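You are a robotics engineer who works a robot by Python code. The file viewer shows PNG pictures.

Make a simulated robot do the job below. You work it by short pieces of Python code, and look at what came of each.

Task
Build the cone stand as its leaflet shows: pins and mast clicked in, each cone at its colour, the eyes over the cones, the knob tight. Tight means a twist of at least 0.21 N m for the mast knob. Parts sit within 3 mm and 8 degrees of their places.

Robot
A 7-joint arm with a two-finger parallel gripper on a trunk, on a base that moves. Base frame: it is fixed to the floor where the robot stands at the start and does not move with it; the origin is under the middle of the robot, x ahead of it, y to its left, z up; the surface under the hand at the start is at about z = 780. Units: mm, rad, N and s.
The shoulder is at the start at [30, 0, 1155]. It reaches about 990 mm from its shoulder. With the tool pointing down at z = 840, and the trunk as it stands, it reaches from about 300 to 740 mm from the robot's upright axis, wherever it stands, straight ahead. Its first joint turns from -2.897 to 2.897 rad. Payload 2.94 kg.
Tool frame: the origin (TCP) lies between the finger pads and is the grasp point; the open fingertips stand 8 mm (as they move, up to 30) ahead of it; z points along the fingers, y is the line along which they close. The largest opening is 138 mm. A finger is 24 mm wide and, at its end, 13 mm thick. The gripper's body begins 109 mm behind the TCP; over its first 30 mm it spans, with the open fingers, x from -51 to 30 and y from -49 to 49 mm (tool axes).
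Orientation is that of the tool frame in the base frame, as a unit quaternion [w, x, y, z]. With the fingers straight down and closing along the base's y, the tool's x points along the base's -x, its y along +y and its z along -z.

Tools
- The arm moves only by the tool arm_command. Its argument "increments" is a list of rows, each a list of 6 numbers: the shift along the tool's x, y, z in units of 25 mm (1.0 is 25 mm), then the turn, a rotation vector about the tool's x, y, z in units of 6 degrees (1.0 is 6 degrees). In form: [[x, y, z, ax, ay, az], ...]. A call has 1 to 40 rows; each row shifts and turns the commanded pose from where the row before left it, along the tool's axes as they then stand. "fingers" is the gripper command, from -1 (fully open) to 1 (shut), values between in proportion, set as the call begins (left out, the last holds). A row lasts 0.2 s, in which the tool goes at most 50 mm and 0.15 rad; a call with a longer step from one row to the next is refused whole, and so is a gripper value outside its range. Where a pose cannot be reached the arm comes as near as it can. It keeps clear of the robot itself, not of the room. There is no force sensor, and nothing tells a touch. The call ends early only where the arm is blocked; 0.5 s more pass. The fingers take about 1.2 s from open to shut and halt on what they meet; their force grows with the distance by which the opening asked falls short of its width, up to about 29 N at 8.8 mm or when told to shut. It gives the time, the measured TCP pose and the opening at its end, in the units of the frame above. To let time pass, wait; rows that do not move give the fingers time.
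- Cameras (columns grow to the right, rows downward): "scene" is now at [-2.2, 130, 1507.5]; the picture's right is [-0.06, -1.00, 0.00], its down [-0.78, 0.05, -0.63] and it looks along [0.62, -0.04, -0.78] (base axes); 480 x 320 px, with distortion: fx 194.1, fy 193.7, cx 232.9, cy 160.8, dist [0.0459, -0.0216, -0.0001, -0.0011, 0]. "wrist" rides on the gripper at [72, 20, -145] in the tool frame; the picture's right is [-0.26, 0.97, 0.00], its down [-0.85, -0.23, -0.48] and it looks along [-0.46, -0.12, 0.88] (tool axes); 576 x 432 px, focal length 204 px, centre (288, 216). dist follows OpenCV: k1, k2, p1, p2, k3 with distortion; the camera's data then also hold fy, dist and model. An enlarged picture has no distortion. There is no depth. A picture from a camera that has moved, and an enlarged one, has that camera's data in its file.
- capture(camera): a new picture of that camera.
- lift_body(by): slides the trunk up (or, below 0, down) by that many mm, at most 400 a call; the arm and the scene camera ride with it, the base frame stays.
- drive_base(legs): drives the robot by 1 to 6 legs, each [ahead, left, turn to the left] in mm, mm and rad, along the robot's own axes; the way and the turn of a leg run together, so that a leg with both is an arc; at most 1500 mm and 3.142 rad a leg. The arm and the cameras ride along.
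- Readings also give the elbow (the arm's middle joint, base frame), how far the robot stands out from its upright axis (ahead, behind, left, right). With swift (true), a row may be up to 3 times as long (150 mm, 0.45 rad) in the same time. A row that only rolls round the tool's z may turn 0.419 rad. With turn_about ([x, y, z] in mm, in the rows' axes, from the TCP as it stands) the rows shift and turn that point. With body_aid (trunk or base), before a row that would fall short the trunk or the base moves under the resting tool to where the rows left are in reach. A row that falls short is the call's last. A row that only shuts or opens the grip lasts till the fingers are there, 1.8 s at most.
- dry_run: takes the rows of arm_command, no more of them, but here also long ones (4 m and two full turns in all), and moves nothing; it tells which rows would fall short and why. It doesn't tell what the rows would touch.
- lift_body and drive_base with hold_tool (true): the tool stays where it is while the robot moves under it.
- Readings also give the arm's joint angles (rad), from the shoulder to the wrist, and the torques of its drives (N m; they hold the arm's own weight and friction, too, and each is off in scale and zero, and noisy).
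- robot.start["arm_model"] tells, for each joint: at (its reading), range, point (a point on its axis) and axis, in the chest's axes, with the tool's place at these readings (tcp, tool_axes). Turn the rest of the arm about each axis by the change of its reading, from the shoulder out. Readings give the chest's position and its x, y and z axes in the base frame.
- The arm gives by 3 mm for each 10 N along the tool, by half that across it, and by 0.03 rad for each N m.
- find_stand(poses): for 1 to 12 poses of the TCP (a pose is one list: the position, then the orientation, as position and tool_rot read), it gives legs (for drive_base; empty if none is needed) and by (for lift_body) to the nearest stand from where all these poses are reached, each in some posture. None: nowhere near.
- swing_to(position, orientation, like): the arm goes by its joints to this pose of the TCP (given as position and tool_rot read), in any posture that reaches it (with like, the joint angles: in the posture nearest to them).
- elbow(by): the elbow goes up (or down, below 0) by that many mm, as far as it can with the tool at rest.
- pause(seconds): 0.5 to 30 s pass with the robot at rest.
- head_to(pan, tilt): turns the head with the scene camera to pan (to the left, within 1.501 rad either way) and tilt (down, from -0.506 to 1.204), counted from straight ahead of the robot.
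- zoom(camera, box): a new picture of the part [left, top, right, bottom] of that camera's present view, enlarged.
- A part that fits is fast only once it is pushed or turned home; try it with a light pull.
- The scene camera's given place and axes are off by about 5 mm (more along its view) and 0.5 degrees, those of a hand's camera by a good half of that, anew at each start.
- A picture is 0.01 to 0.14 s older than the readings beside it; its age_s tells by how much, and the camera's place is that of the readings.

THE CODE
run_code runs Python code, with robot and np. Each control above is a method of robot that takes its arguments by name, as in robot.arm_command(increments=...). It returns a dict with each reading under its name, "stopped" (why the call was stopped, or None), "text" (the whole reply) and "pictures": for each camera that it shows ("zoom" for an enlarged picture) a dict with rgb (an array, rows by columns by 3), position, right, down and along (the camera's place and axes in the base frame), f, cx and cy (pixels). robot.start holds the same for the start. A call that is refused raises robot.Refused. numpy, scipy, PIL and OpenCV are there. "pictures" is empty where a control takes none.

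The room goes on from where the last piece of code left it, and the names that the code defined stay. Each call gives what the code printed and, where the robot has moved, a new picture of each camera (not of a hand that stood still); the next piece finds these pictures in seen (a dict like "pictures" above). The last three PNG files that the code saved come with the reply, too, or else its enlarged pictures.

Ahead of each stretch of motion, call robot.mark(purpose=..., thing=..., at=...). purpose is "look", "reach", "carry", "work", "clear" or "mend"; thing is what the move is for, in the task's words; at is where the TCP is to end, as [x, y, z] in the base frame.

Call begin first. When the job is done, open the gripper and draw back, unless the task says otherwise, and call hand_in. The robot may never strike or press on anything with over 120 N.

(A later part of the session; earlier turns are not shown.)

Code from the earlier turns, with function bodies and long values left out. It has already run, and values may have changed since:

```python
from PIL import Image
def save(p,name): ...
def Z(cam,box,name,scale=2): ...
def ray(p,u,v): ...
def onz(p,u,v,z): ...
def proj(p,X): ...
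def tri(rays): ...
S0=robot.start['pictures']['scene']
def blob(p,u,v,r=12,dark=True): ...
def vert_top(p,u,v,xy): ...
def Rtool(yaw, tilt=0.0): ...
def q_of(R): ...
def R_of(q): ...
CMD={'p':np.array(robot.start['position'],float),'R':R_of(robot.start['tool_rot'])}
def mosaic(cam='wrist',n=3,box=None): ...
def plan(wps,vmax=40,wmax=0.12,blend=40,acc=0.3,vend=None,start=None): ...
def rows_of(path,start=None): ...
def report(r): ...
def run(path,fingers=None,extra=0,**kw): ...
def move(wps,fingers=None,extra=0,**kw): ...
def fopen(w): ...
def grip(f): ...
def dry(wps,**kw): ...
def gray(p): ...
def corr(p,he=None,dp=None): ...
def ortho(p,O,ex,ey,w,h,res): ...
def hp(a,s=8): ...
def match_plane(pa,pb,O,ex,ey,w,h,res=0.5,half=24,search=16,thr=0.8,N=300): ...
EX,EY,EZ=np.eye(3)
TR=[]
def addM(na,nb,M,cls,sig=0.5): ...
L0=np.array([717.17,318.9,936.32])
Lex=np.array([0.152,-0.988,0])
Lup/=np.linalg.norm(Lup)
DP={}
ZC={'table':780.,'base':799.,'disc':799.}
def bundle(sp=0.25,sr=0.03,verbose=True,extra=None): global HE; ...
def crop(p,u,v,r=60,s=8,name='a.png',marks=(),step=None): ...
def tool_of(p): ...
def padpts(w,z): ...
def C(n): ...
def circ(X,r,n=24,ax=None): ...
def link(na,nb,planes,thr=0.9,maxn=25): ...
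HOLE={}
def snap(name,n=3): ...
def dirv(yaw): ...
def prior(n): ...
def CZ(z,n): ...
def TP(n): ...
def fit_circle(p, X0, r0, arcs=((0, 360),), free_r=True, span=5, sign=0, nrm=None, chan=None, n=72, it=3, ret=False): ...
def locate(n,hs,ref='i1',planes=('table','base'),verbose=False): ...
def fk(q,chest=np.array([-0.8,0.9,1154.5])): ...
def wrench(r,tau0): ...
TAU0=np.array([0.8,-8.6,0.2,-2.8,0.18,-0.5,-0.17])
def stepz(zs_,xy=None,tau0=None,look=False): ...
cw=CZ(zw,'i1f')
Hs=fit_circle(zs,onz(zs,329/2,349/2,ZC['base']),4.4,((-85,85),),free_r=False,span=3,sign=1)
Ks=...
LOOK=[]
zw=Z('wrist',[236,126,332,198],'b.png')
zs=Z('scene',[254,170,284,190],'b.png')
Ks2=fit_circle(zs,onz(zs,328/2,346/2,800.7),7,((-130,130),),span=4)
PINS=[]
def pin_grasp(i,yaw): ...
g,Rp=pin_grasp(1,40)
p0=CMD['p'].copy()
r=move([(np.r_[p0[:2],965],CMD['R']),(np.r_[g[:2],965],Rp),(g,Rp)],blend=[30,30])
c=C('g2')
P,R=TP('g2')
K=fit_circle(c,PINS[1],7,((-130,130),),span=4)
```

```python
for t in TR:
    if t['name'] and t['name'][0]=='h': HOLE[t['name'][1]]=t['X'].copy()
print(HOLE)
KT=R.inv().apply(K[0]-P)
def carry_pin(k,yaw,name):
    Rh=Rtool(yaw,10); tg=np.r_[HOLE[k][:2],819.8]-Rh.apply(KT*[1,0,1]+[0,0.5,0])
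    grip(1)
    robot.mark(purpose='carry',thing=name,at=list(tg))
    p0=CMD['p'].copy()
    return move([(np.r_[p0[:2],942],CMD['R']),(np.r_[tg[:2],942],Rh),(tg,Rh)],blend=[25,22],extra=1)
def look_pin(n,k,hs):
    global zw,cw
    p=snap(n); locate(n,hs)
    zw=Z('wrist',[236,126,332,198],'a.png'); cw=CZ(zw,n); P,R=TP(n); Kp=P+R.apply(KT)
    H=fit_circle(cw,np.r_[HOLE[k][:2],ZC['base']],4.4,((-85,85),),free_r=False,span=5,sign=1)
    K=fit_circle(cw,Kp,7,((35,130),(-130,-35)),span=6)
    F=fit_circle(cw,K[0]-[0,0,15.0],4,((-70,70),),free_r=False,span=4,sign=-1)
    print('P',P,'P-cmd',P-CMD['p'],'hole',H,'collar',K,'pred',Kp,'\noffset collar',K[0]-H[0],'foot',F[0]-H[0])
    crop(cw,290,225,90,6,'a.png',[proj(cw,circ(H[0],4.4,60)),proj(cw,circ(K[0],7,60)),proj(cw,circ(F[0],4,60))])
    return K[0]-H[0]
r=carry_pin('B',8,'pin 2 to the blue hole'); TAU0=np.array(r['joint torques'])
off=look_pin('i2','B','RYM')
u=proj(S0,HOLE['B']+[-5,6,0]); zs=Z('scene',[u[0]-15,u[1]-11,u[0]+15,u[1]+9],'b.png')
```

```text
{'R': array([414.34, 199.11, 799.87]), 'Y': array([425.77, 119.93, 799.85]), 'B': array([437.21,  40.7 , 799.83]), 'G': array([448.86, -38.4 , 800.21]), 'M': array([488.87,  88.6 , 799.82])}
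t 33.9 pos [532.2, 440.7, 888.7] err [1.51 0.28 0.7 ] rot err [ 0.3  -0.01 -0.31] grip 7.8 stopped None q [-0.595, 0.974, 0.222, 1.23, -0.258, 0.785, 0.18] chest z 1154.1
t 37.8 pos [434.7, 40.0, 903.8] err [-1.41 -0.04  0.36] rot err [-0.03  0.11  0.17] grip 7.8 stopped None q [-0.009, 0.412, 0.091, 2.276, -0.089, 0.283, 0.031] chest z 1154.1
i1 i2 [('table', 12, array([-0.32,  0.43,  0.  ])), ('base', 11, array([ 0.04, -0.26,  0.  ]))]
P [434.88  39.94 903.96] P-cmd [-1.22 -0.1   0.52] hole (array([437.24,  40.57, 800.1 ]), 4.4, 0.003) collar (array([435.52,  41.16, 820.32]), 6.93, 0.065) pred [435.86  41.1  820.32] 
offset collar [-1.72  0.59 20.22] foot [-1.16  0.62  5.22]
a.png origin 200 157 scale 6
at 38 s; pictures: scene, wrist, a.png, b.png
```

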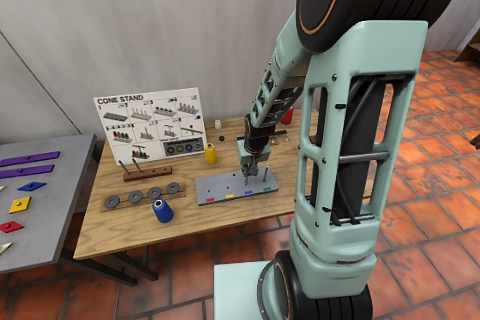

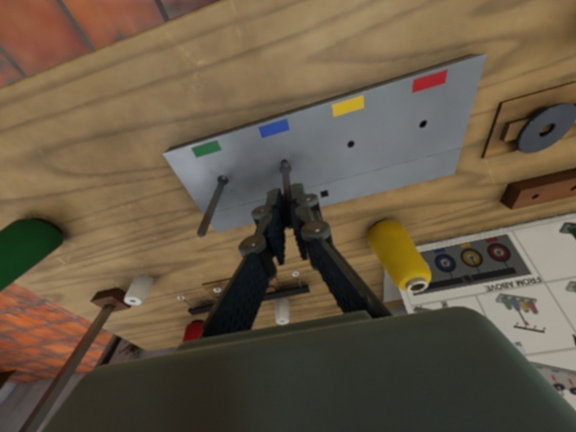

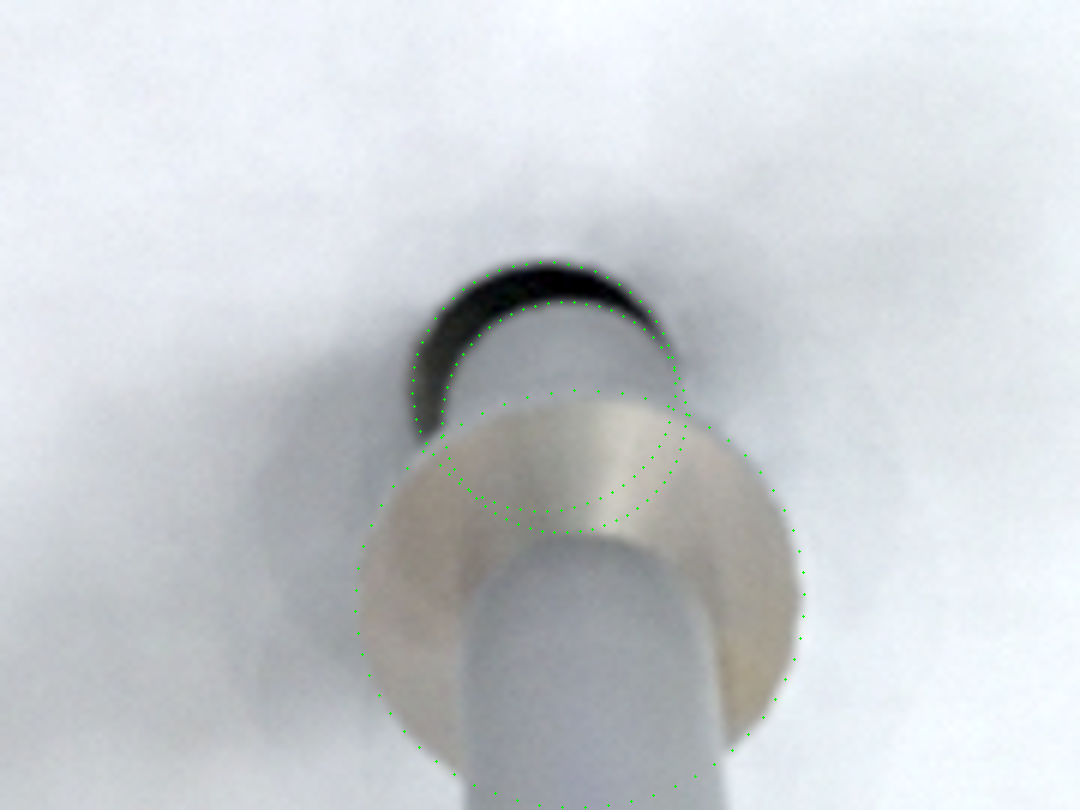

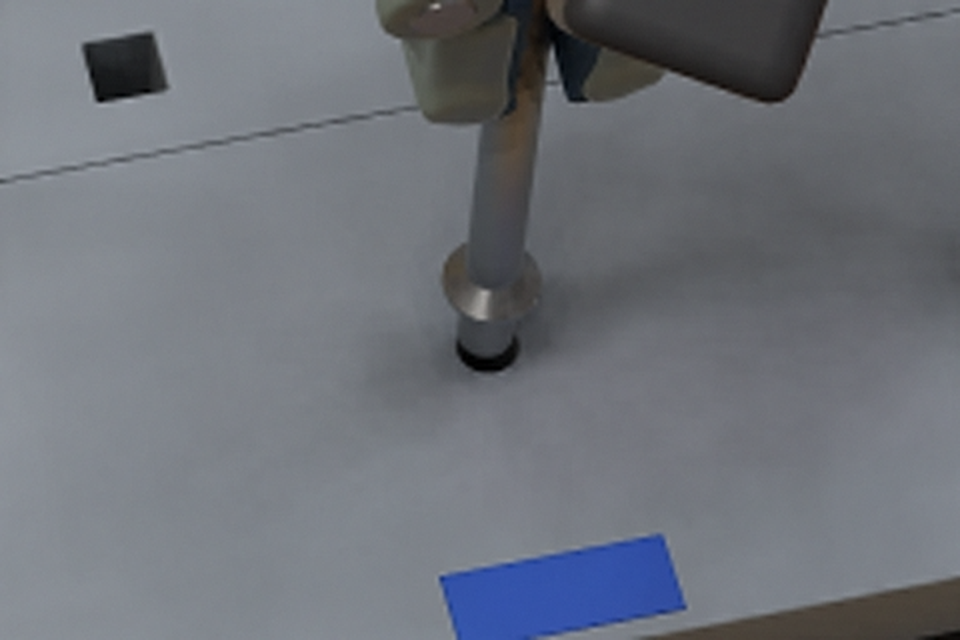

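```python
def scene_off(k,zs,Kw):
    Hs=fit_circle(zs,onz(zs,*SH,ZC['base']),4.4,((-85,85),),free_r=False,span=4,sign=1)
    Ks=fit_circle(zs,Hs[0]+Kw,7,((35,130),(-130,-35)),span=4); print('scene offset',Ks[0]-Hs[0],Ks[1:],Hs)
    return Ks[0]-Hs[0]
SH=(488/2,346/2); scene_off('B',zs,off)
robot.mark(purpose='carry',thing='pin 2 into the blue hole',at=[437.2,39.5,884])
r=run([(CMD['p']+[0.9,-0.4,-1.5],CMD['R']),(CMD['p']+[1.2,-0.5,-3.2],CMD['R'])])
off=look_pin('i2b','B','RYM')
zs=Z('scene',[u[0]-15,u[1]-11,u[0]+15,u[1]+9],'b.png'); scene_off('B',zs,off)
```

```text
scene offset [-2.02  0.68 20.22] (6.98, 0.077) (array([432.45,  45.66, 800.1 ]), 4.4, 0.034)
t 38.5 pos [437.6, 40.2, 901.5] err [0.29 0.66 1.26] rot err [-0.03  0.11  0.17] grip 7.8 stopped None q [-0.01, 0.424, 0.087, 2.271, -0.091, 0.276, 0.031] chest z 1154.1
i1 i2b [('table', 12, array([0.54, 0.51, 0.  ])), ('base', 11, array([0.67, 0.08, 0.  ]))]
P [436.78  40.09 900.98] P-cmd [-0.52  0.55  0.74] hole (array([437.24,  40.66, 800.16]), 4.4, 0.001) collar (array([437.44,  41.27, 817.34]), 6.9, 0.05) pred [437.76  41.25 817.34] 
offset collar [ 0.2   0.61 17.18] foot [0.71 0.66 2.18]
a.png origin 200 157 scale 6
scene offset [-0.19  0.76 17.18] (6.97, 0.072) (array([432.4 ,  45.76, 800.16]), 4.4, 0.014)
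at 39 s; pictures: scene, wrist, a.png, b.png
```

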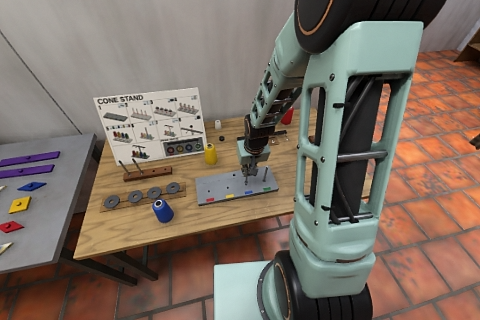

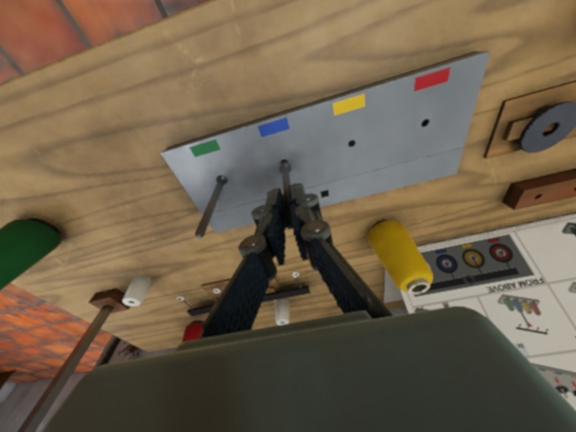

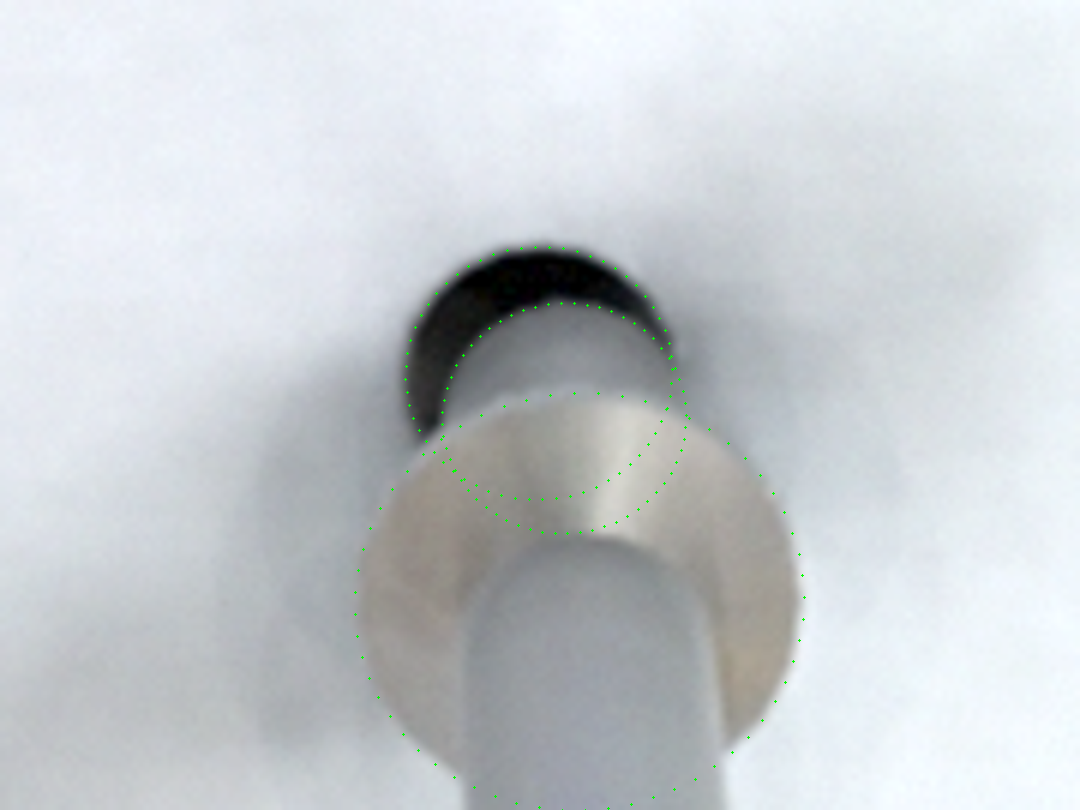

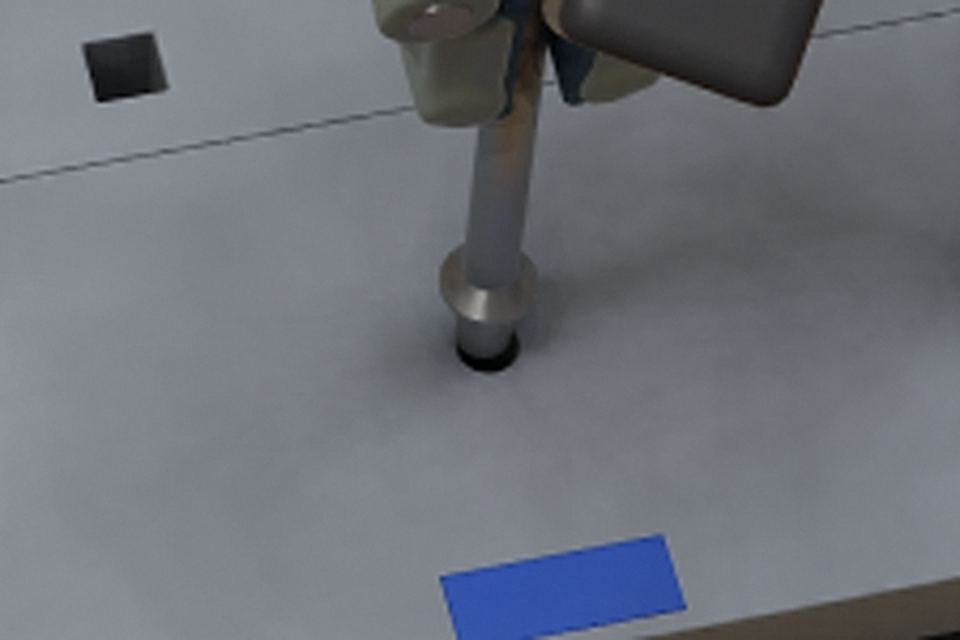

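```python
def press_pin(d,name,zseat):
    global r
    R_=CMD['R']; xy=CMD['p'][:2]+d; z0=CMD['p'][2]
    robot.mark(purpose='work',thing='press '+name+' home',at=[xy[0],xy[1],zseat])
    r=run([(np.r_[xy,z0-0.3],R_),(np.r_[xy,z0-2],R_),(np.r_[xy,z0-5],R_),(np.r_[xy,zseat+9],R_)]); F=wrench(r,TAU0); print('F',F)
    if r['position'][2]>zseat+12.5 or F[2]<-5.5: print('NOT IN'); return False
    r=run([(np.r_[xy,zseat+z],R_) for z in (6,2.5,-1,-4,-6.5,-8)]); print('F',wrench(r,TAU0))
    zs_=r['position'][2]
    if zs_>zseat+2: print('NOT SEATED'); return False
    robot.mark(purpose='work',thing='light pull on '+name,at=[xy[0],xy[1],zs_+1])
    r=run([(np.r_[xy,z],R_) for z in (zseat-4,zseat+0.5,zseat+2.7)],extra=1); print('pull F',wrench(r,TAU0))
    return True
ok=press_pin([-0.4,-0.7],'pin 2',884.3)
zw=Z('wrist',[236,126,332,198],'a.png'); zs=Z('scene',[u[0]-15,u[1]-11,u[0]+15,u[1]+9],'b.png')
```

```text
t 39.5 pos [436.5, 39.0, 895.5] err [-0.41  0.16  2.2 ] rot err [-0.03  0.11  0.17] grip 7.8 stopped None q [-0.01, 0.438, 0.086, 2.272, -0.093, 0.26, 0.031] chest z 1154.2
F [-0.97 -0.27 -0.59]
t 41.1 pos [437.7, 38.6, 886.0] err [ 0.79 -0.24  9.7 ] rot err [ 0.25 -0.45  0.08] grip 7.8 stopped None q [-0.017, 0.469, 0.079, 2.271, -0.098, 0.222, 0.035] chest z 1154.2
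F [  0.36  -1.3  -12.67]
t 41.9 pos [437.4, 38.6, 886.1] err [ 0.49 -0.24 -0.9 ] rot err [0.2  0.01 0.19] grip 7.8 stopped None q [-0.017, 0.466, 0.079, 2.271, -0.096, 0.234, 0.035] chest z 1153.2
pull F [-0.96 -0.77  4.47]
at 42 s; pictures: scene, wrist, a.png, b.png
```

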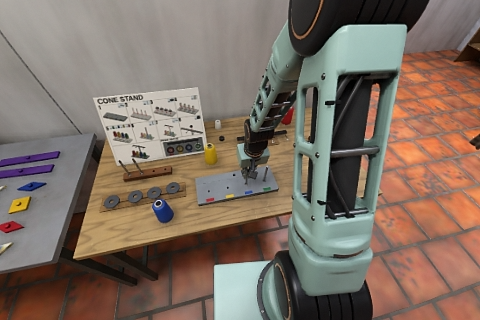

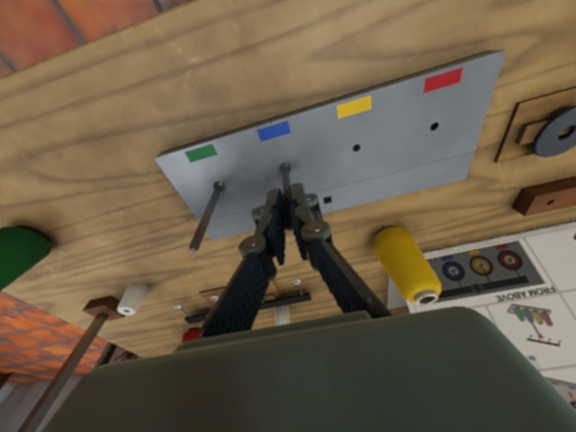

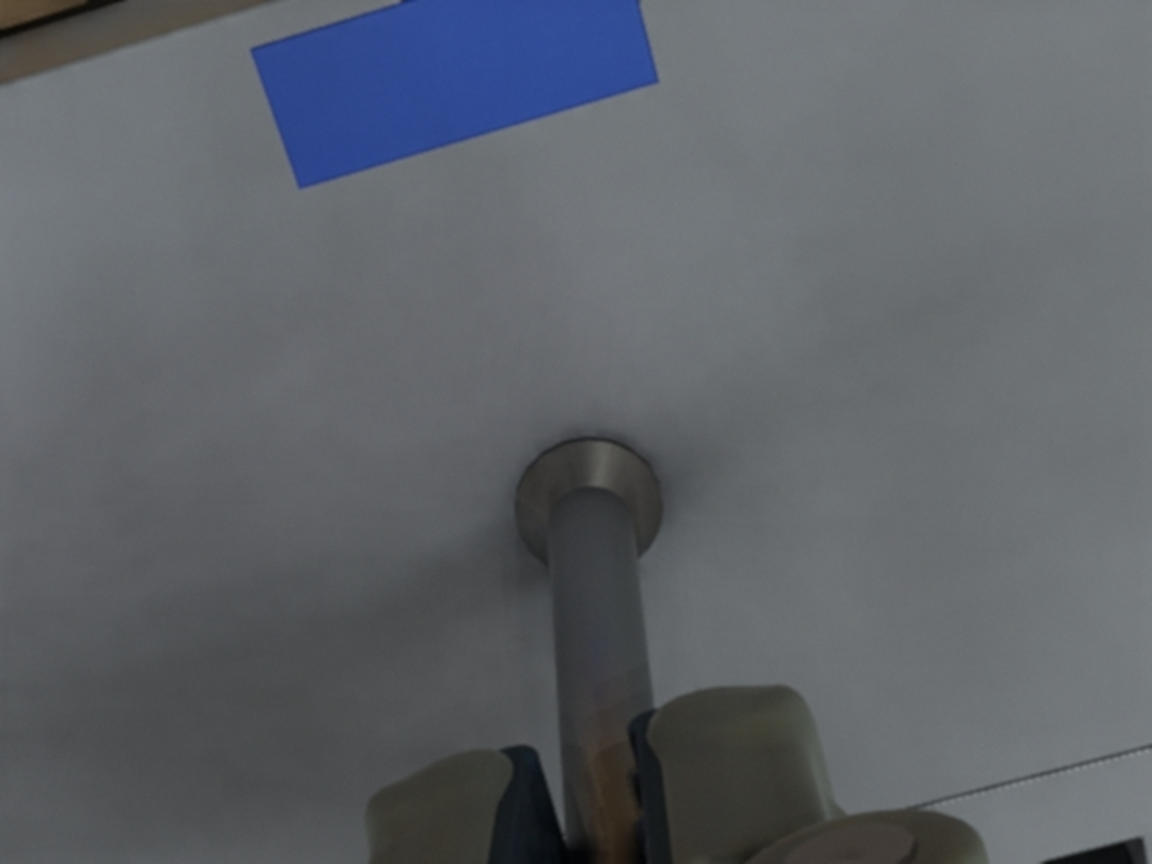

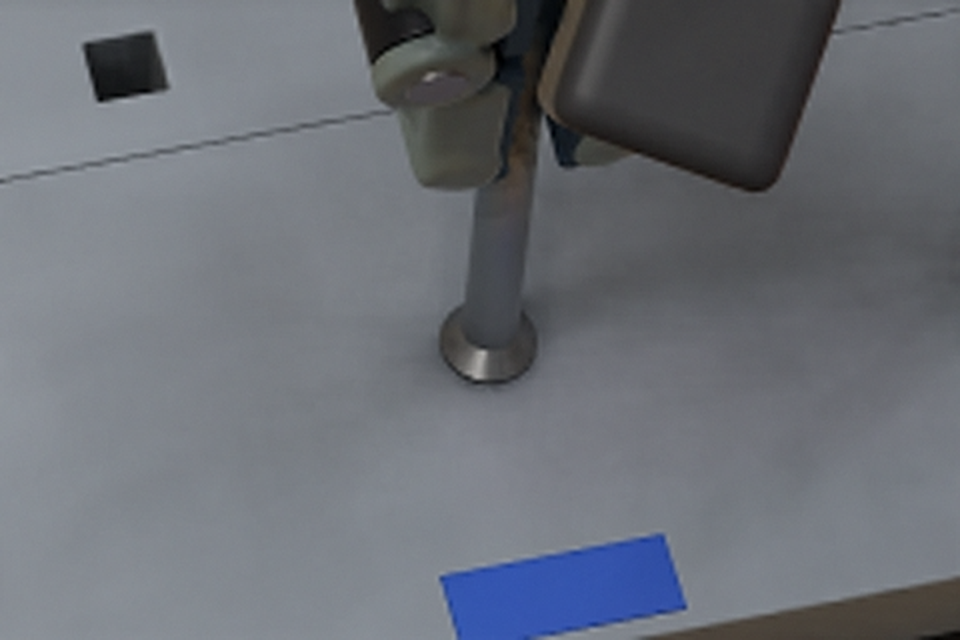

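```python
Ks=fit_circle(zs,onz(zs,489/2,344/2,800.7),7,((-130,130),),span=4); print('seated collar vs hole (scene)',Ks[0]-[432.43,45.7,800.1])
def fetch_pin(i,yaw,prev):
    global KT,r
    p0=CMD['p'].copy()
    robot.mark(purpose='clear',thing='pin %d'%i,at=[p0[0],p0[1],945])
    grip(fopen(30))
    g,Rp=pin_grasp(i,yaw)
    robot.mark(purpose='reach',thing='pin %d'%(i+1),at=list(g))
    r=move([(np.r_[p0[:2],965],CMD['R']),(np.r_[g[:2],965],Rp),(g,Rp)],blend=[30,30])
    n='g%d'%(i+1); p=snap(n); prior(n); link(prev,n,['table','leaf'],maxn=10); link('g1',n,['leaf'],maxn=6); bundle(0.45,0.05,verbose=False)
    c=C(n); P,R=TP(n); K=fit_circle(c,PINS[i],7,((-130,130),),span=4); KT=R.inv().apply(K[0]-P); print(P,K,KT)
    crop(c,865,600,160,4,'a.png',[proj(c,circ(K[0],7)),proj(c,K[0]+[0,0,98.6])])
fetch_pin(2,44,'g2')
```

```text
seated collar vs hole (scene) [ 0.14 -0.03  0.6 ]
t 42.7 pos [438.5, 40.3, 887.3] err [1.59 1.46 0.3 ] rot err [0.2  0.01 0.19] grip 29.7 stopped None q [-0.017, 0.461, 0.079, 2.269, -0.096, 0.239, 0.035] chest z 1153.5
t 47.0 pos [525.2, 489.4, 889.7] err [ 1.52 -0.18  1.7 ] rot err [-0.17 -0.09 -0.05] grip 29.7 stopped None q [-0.648, 1.066, 0.276, 1.047, -0.311, 0.888, 0.171] chest z 1156.5
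g2 g3 [('table', 10, array([ 0.14, -4.61,  0.  ])), ('leaf', 10, array([-0.12, -1.02, -0.49]))]
g1 g3 [('leaf', 6, array([-0.16, -0.79, -0.5 ]))]
[524.46 491.04 889.8 ] (array([523.96, 492.99, 804.7 ]), 6.95, 0.101) [13.69  1.65 84.  ]
a.png origin 705 480 scale 4
at 47 s; pictures: scene, wrist, a.png
```

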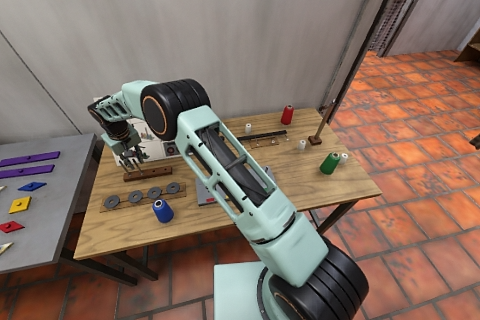

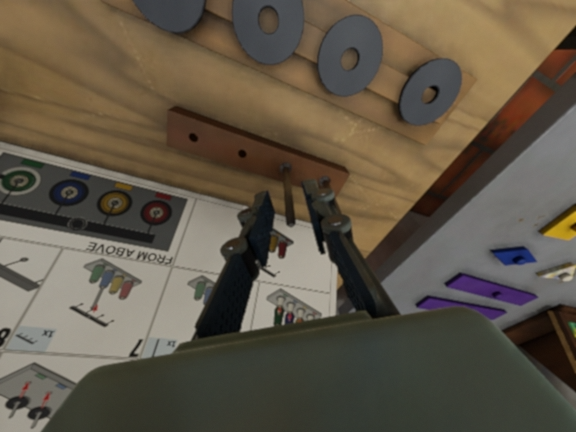

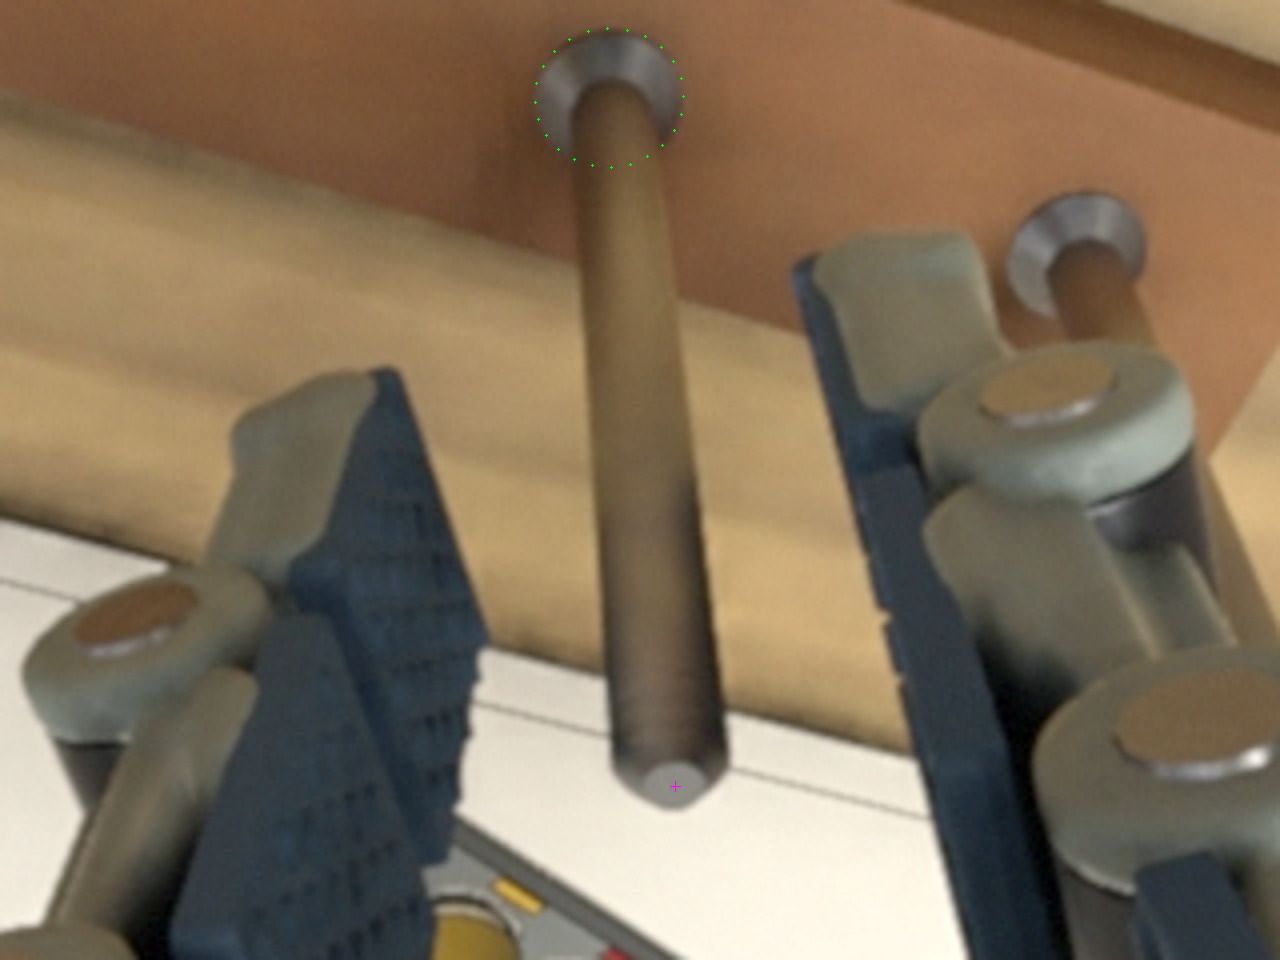

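```python
def clean():
    n=0
    for t in TR:
        if t['cls'] in ('table','base'):
            z=ZC[t['cls']]; W=np.array([onz(C(o[0]),o[1],o[2],z) for o in t['obs']])
            if np.ptp(W,axis=0).max()>1.0 and not t['name']: t['cls']=None; n+=1
    print('freed',n)
for n in ('g2','g3'): DP[n]=np.zeros(6)
for t in TR:
    if t['cls']=='table' and any(o[0] in('g2','g3') for o in t['obs']): t['cls']=None
clean(); bundle(0.45,0.05)
c=C('g3'); P,R=TP('g3'); K=fit_circle(c,PINS[2],7,((-130,130),),span=5); KT=R.inv().apply(K[0]-P); print(P,K,KT)
for t in TR:
    if t['name'] and t['name'][0]=='h': HOLE[t['name'][1]]=t['X'].copy()
r=carry_pin('Y',16,'pin 3 to the yellow hole'); TAU0=np.array(r['joint torques'])
off=look_pin('i3','Y','RM')
u=proj(S0,HOLE['Y']+[-5,6,0]); zs=Z('scene',[u[0]-15,u[1]-11,u[0]+15,u[1]+9],'b.png')
```

```text
freed 24
HE [-0.83 -2.59  0.2  -0.15  0.16  0.24] +- [1.65 1.22 1.23 0.06 0.1  0.12] {'table': np.float64(780.7009949063928), 'base': np.float64(800.2329934247357), 'disc': np.float64(800.0022317115972)} rms 0.3991445088347623 n 486
   g1 [ 0.04 -0.01 -0.64  0.03 -0.05  0.02]
   g2 [ 0.03 -0.21 -0.02  0.    0.01 -0.06]
   g3 [ 0.02 -0.01  0.45 -0.   -0.01  0.02]
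   h1 [ 0.07  0.18  0.02  0.02  0.06 -0.01]
   i1 [ 0.43 -0.1   0.08 -0.01 -0.08 -0.06]
   i1b [-0.1  -0.28  0.09 -0.01  0.07  0.07]
   i1c [ 0.73 -0.79  0.75  0.01 -0.01  0.04]
   i1d [-0.09 -0.13 -0.01 -0.03  0.01 -0.11]
   i1e [-0.56  0.81 -0.24  0.02  0.02  0.06]
   i1f [ 0.32  0.14 -0.04  0.04 -0.05  0.04]
   i2 [-0.05  0.12  0.2  -0.02  0.    0.02]
   i2b [-0.56  0.1   0.   -0.03  0.01 -0.03]
   start [-0.4   0.18 -0.48 -0.02  0.04  0.  ]
   cornerBL [483.61 258.72 800.21]
   d1 [440.79 348.39 800.01]
   d2 [423.63 421.21 800.  ]
   hR [414.09 198.79 800.19]
   hY [425.51 119.73 800.2 ]
   hB [436.92  40.65 800.25]
   hM [486.65  86.98 803.2 ]
[524.65 489.26 889.51] (array([524.23, 490.91, 804.7 ]), 6.86, 0.129) [13.67  1.51 83.7 ]
t 47.7 pos [525.0, 489.3, 889.4] err [ 1.32 -0.28  1.4 ] rot err [-0.12  0.05  0.22] grip 7.9 stopped None q [-0.648, 1.066, 0.276, 1.049, -0.311, 0.888, 0.171] chest z 1156.5
t 51.4 pos [424.9, 118.6, 904.8] err [ 0.29 -0.35  0.2 ] rot err [-0.14  0.14 -0.09] grip 7.9 stopped None q [-0.178, 0.426, 0.127, 2.253, -0.187, 0.3, 0.185] chest z 1156.5
i1 i3 [('table', 12, array([-0.66, -0.21,  0.  ])), ('base', 6, array([-0.51, -0.46,  0.  ]))]
P [425.1  118.79 904.  ] P-cmd [ 0.49 -0.17 -0.6 ] hole (array([425.55, 119.64, 800.48]), 4.4, 0.048) collar (array([425.47, 120.22, 819.2 ]), 6.94, 0.053) pred [425.29 120.42 819.2 ] 
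offset collar [-0.08  0.58 18.72] foot [0.61 0.74 3.72]
a.png origin 200 157 scale 6
at 51 s; pictures: scene, wrist, a.png, b.png
```

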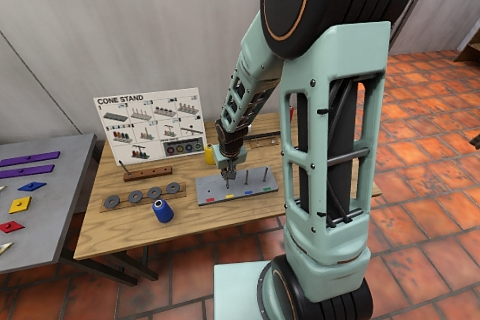

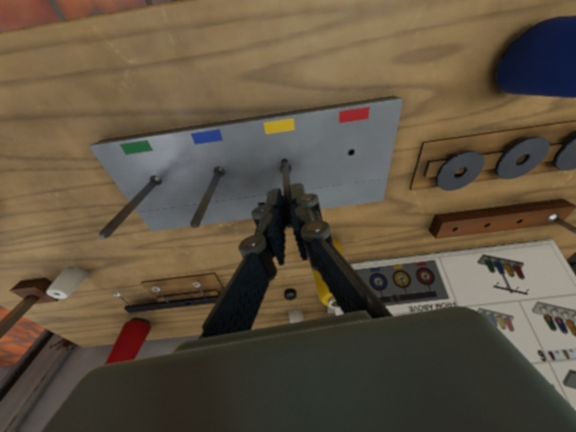

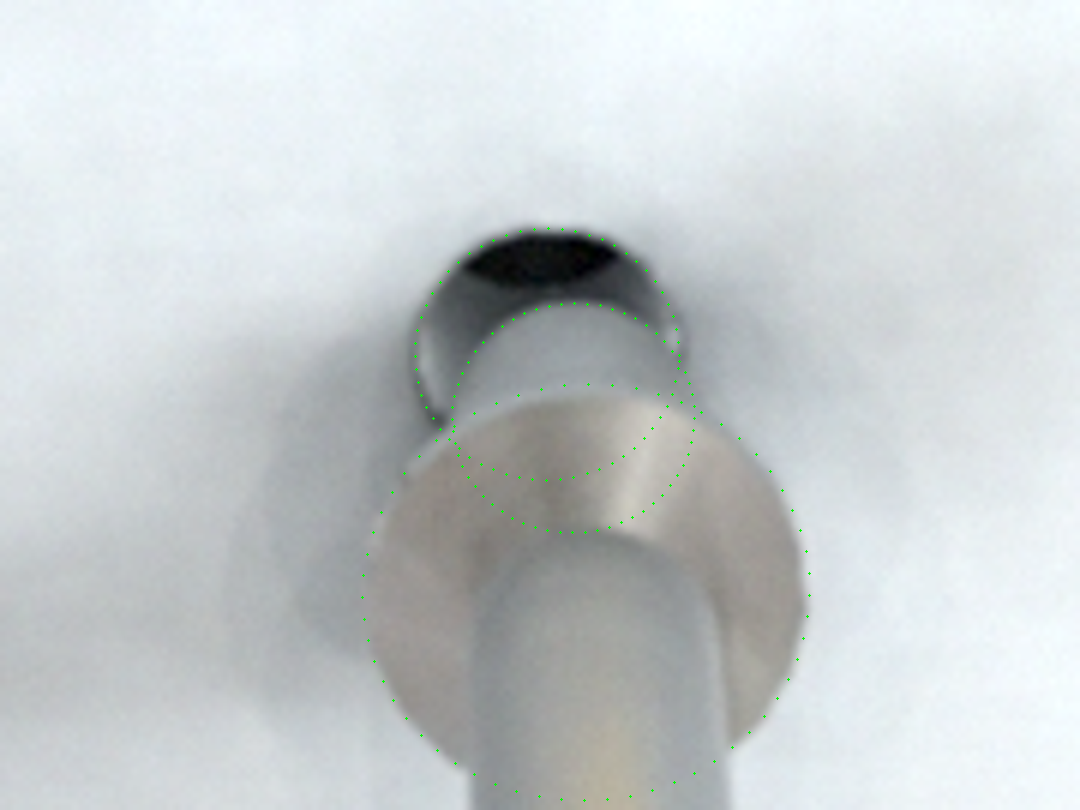

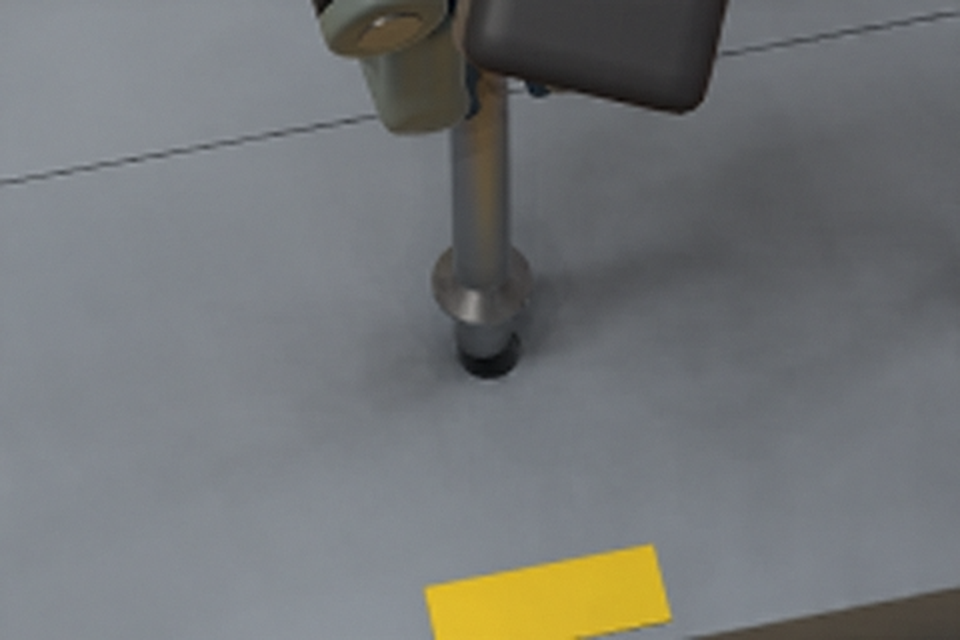

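```python
for t in TR:
    if t['name']=='hM': t['obs']=[o for o in t['obs'] if o[0] not in ('i2','i2b','i3')]
SH=(489/2,352/2); scene_off('Y',zs,off)
ok=press_pin([-0.3,-0.75],'pin 3',886.3)
zw=Z('wrist',[236,126,332,198],'a.png'); zs=Z('scene',[u[0]-15,u[1]-11,u[0]+15,u[1]+9],'b.png')
```

```text
scene offset [-0.09  0.63 18.72] (6.97, 0.059) (array([420.65, 124.38, 800.48]), 4.4, 0.04)
t 52.5 pos [425.1, 117.3, 896.7] err [ 0.79 -0.9   1.4 ] rot err [-0.05  0.26 -0.08] grip 7.9 stopped None q [-0.183, 0.447, 0.12, 2.255, -0.192, 0.279, 0.188] chest z 1156.6
F [ 0.85  0.12 -3.23]
t 53.9 pos [426.3, 118.9, 885.9] err [1.99 0.7  7.6 ] rot err [ 0.16 -0.41 -0.06] grip 7.9 stopped None q [-0.206, 0.475, 0.098, 2.257, -0.202, 0.234, 0.204] chest z 1155.3
F [  0.61   0.42 -13.91]
t 54.8 pos [424.2, 118.4, 886.3] err [-0.11  0.2  -2.7 ] rot err [-0.04  0.15  0.03] grip 7.9 stopped None q [-0.201, 0.469, 0.103, 2.26, -0.201, 0.246, 0.201] chest z 1155.1
pull F [-0.23  0.18  4.17]
at 55 s; pictures: scene, wrist, a.png, b.png
```

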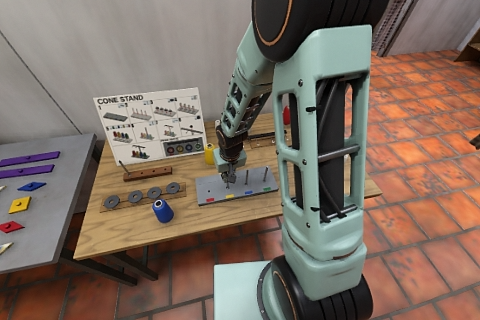

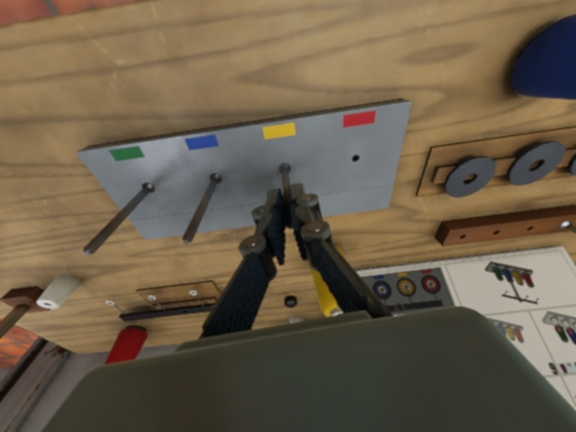

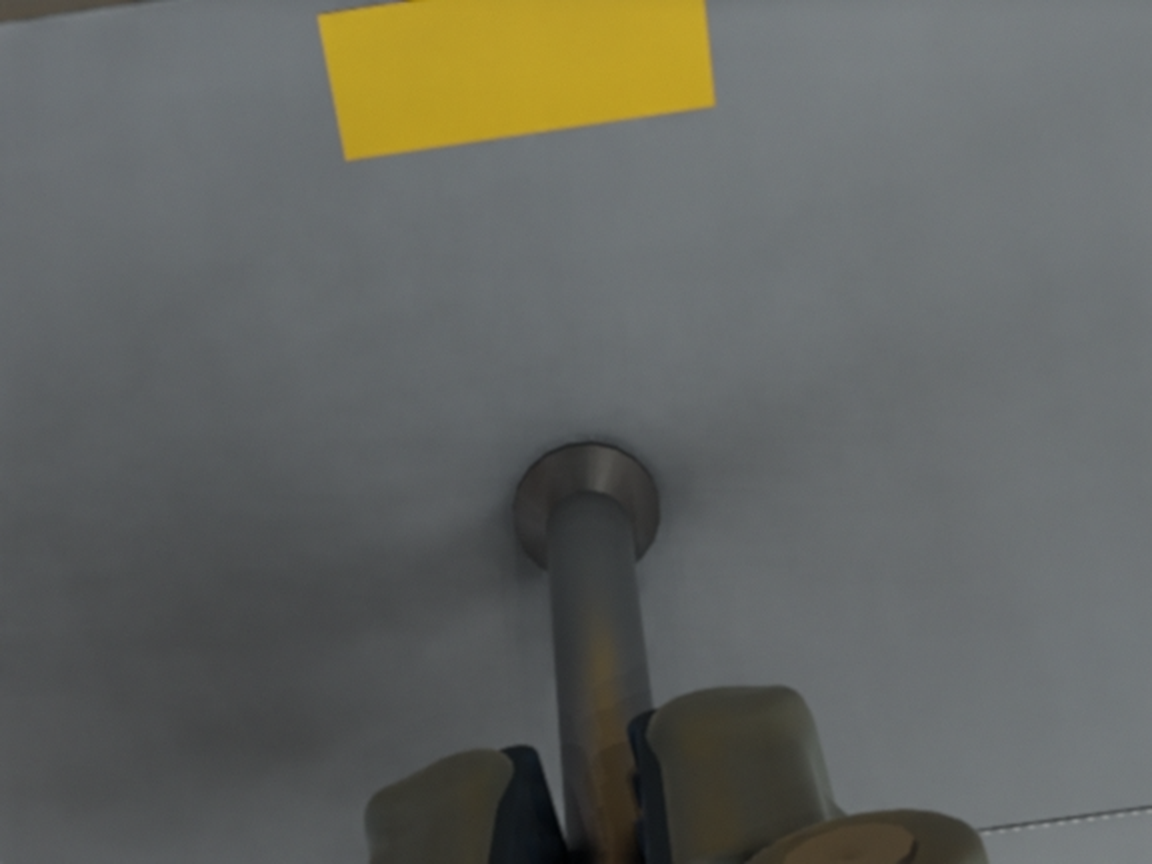

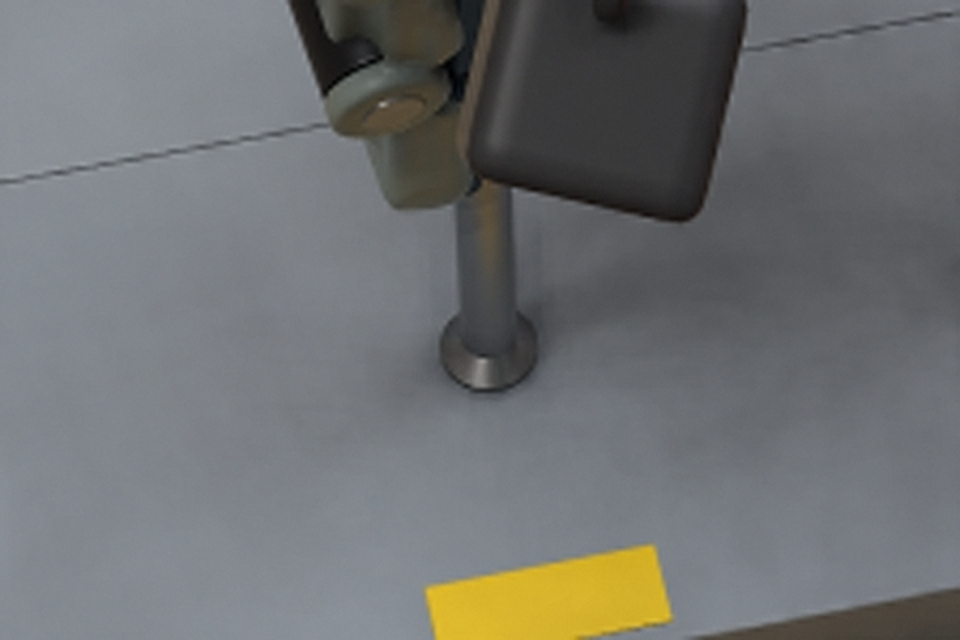

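```python
def link(na,nb,planes,thr=0.9,maxn=25):
    A,B=C(na),C(nb); tot=[]
    for cls in planes:
        if cls=='table': M=match_plane(A,B,np.array([550,100,ZC['table']]),EX,EY,650,1150,search=12,thr=thr)
        elif cls=='leaf': M=match_plane(A,B,L0,Lex,Lup,500,400,res=0.5,half=16,search=10,thr=thr)
        elif cls=='base': M=match_plane(A,B,np.array([445,80,ZC['base']]),EX,EY,220,380,res=0.4,half=20,search=12,thr=thr)
        M=[m for m in M if np.linalg.norm(m[3])<2.6]
        if cls=='table':
            def free(X):
                x,y=X[:2]; a=0.989*x+0.146*y; b=-0.146*x+0.989*y
                return 305<a<880 and not(385<a<540 and -175<b<205) and not (420<a<620 and 215<b<580) and not(a>630 and b>95) and not (640<a<760 and -340<b<-20)
            M=[m for m in M if free(m[2])]
        if len(M)>=3:
            d=np.array([m[3] for m in M]); med=np.median(d,0); M=[m for m in M if np.linalg.norm(m[3]-med)<1.0]
        M=M[:maxn]
        addM(na,nb,M,{'leaf':None,'disc':None}.get(cls,cls)); tot.append((cls,len(M),np.round(np.median([m[3] for m in M],0),2) if M else None))
    print(na,nb,tot)
fetch_pin(3,47,'g3')
```

```text
t 55.6 pos [424.5, 119.3, 889.4] err [0.19 1.1  0.4 ] rot err [-0.04  0.15  0.03] grip 29.6 stopped None q [-0.197, 0.463, 0.106, 2.257, -0.199, 0.255, 0.199] chest z 1156.0
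t 59.7 pos [516.2, 538.7, 889.4] err [-0.37  0.02  1.4 ] rot err [ 0.24  0.1  -0.02] grip 29.6 stopped None q [-0.719, 1.182, 0.304, 0.819, -0.33, 1.002, 0.15] chest z 1154.5
g3 g4 [('table', 0, None), ('leaf', 10, array([-0.02, -0.18, -0.09]))]
g1 g4 [('leaf', 6, array([ 0.08, -1.18, -0.19]))]
[516.35 538.79 888.57] (array([517.08, 540.55, 804.7 ]), 6.87, 0.088) [12.74  0.2  82.92]
a.png origin 705 480 scale 4
at 60 s; pictures: scene, wrist, a.png
```

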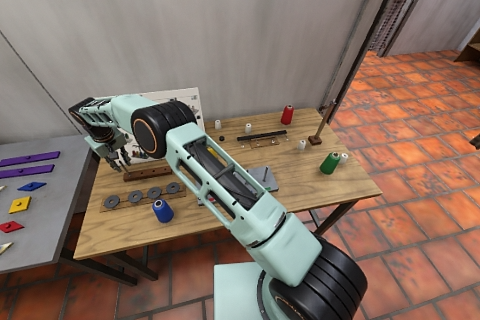

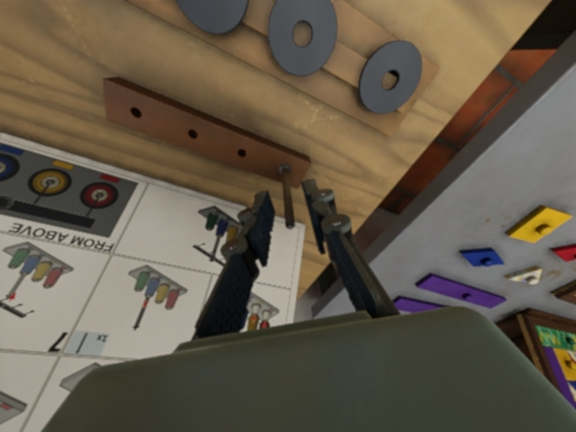

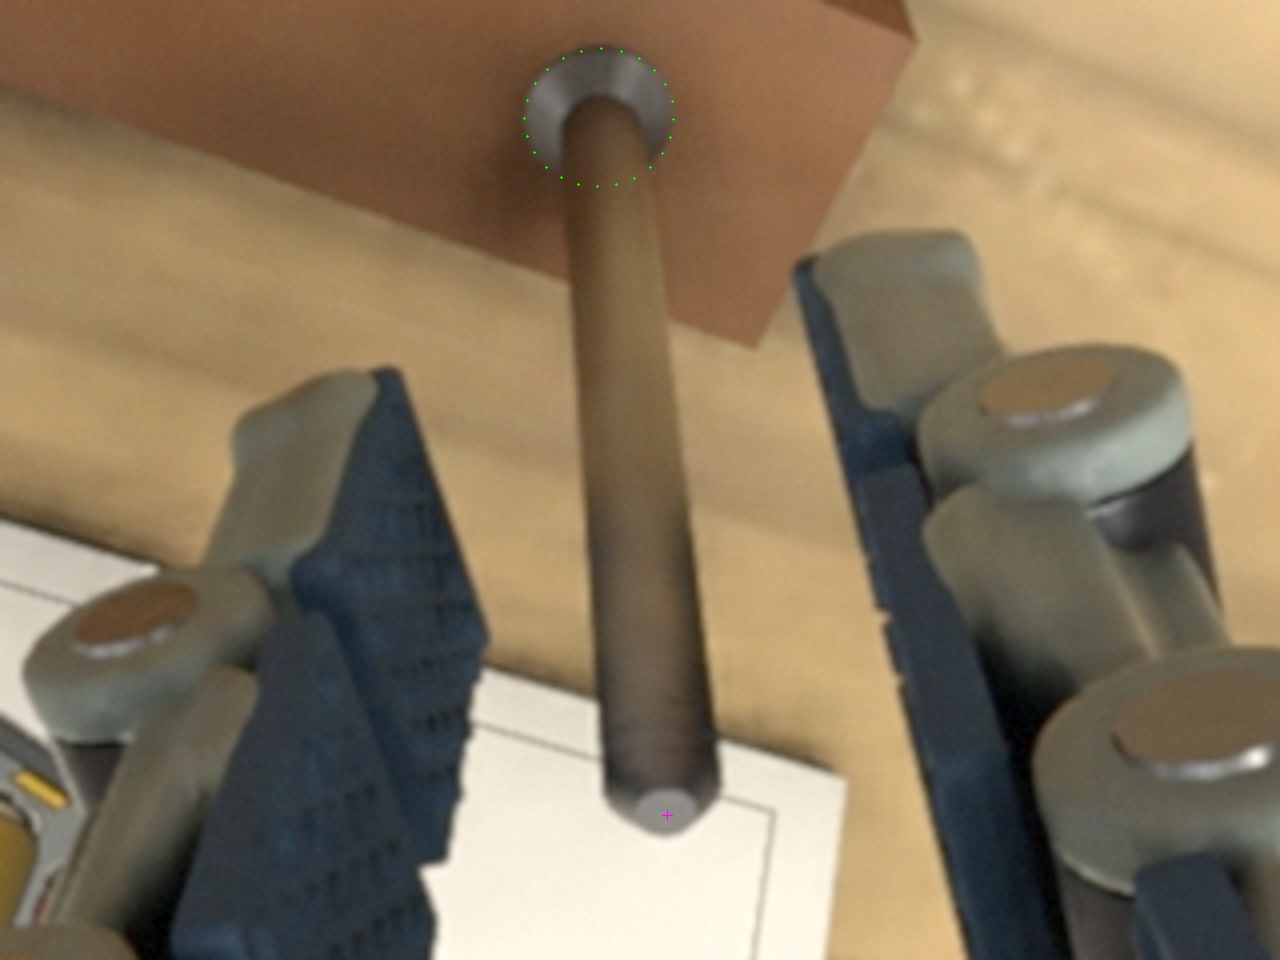

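```python
KT=KT+[0,0,0]
r=carry_pin('R',26,'pin 4 to the red hole'); TAU0=np.array(r['joint torques'])
def locate(n,hs,ref=None,planes=('table','base'),verbose=False):
    prior(n); link(ref or REF,n,planes,maxn=12); link('start',n,planes,maxn=8); bundle(0.45,0.05,verbose=verbose)
REF='i3'
off=look_pin('i4','R','')
u=proj(S0,HOLE['R']+[-5,6,0]); zs=Z('scene',[u[0]-15,u[1]-11,u[0]+15,u[1]+9],'b.png')
```

```text
t 60.4 pos [516.4, 538.8, 889.3] err [-0.17  0.12  1.3 ] rot err [ 0.28 -0.01 -0.03] grip 8.0 stopped None q [-0.719, 1.182, 0.304, 0.82, -0.33, 1.0, 0.15] chest z 1154.4
t 63.9 pos [413.9, 196.0, 903.6] err [ 1.26 -1.52 -0.07] rot err [-0.1   0.09  0.09] grip 8.0 stopped None q [-0.307, 0.459, 0.195, 2.194, -0.284, 0.335, 0.281] chest z 1154.1
i3 i4 [('table', 10, array([-0.32, -1.18,  0.  ])), ('base', 12, array([ 0.06, -1.52,  0.  ]))]
start i4 [('table', 8, array([-0.45, -1.22,  0.  ])), ('base', 6, array([ 0.07, -1.66,  0.  ]))]
P [413.18 197.79 903.79] P-cmd [0.54 0.27 0.12] hole (array([414.23, 198.54, 800.77]), 4.4, 0.046) collar (array([414.32, 198.96, 819.91]), 6.94, 0.05) pred [414.63 198.58 819.91] 
offset collar [ 0.08  0.42 19.14] foot [0.7  0.56 4.14]
a.png origin 200 157 scale 6
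at 64 s; pictures: scene, wrist, a.png, b.png
```

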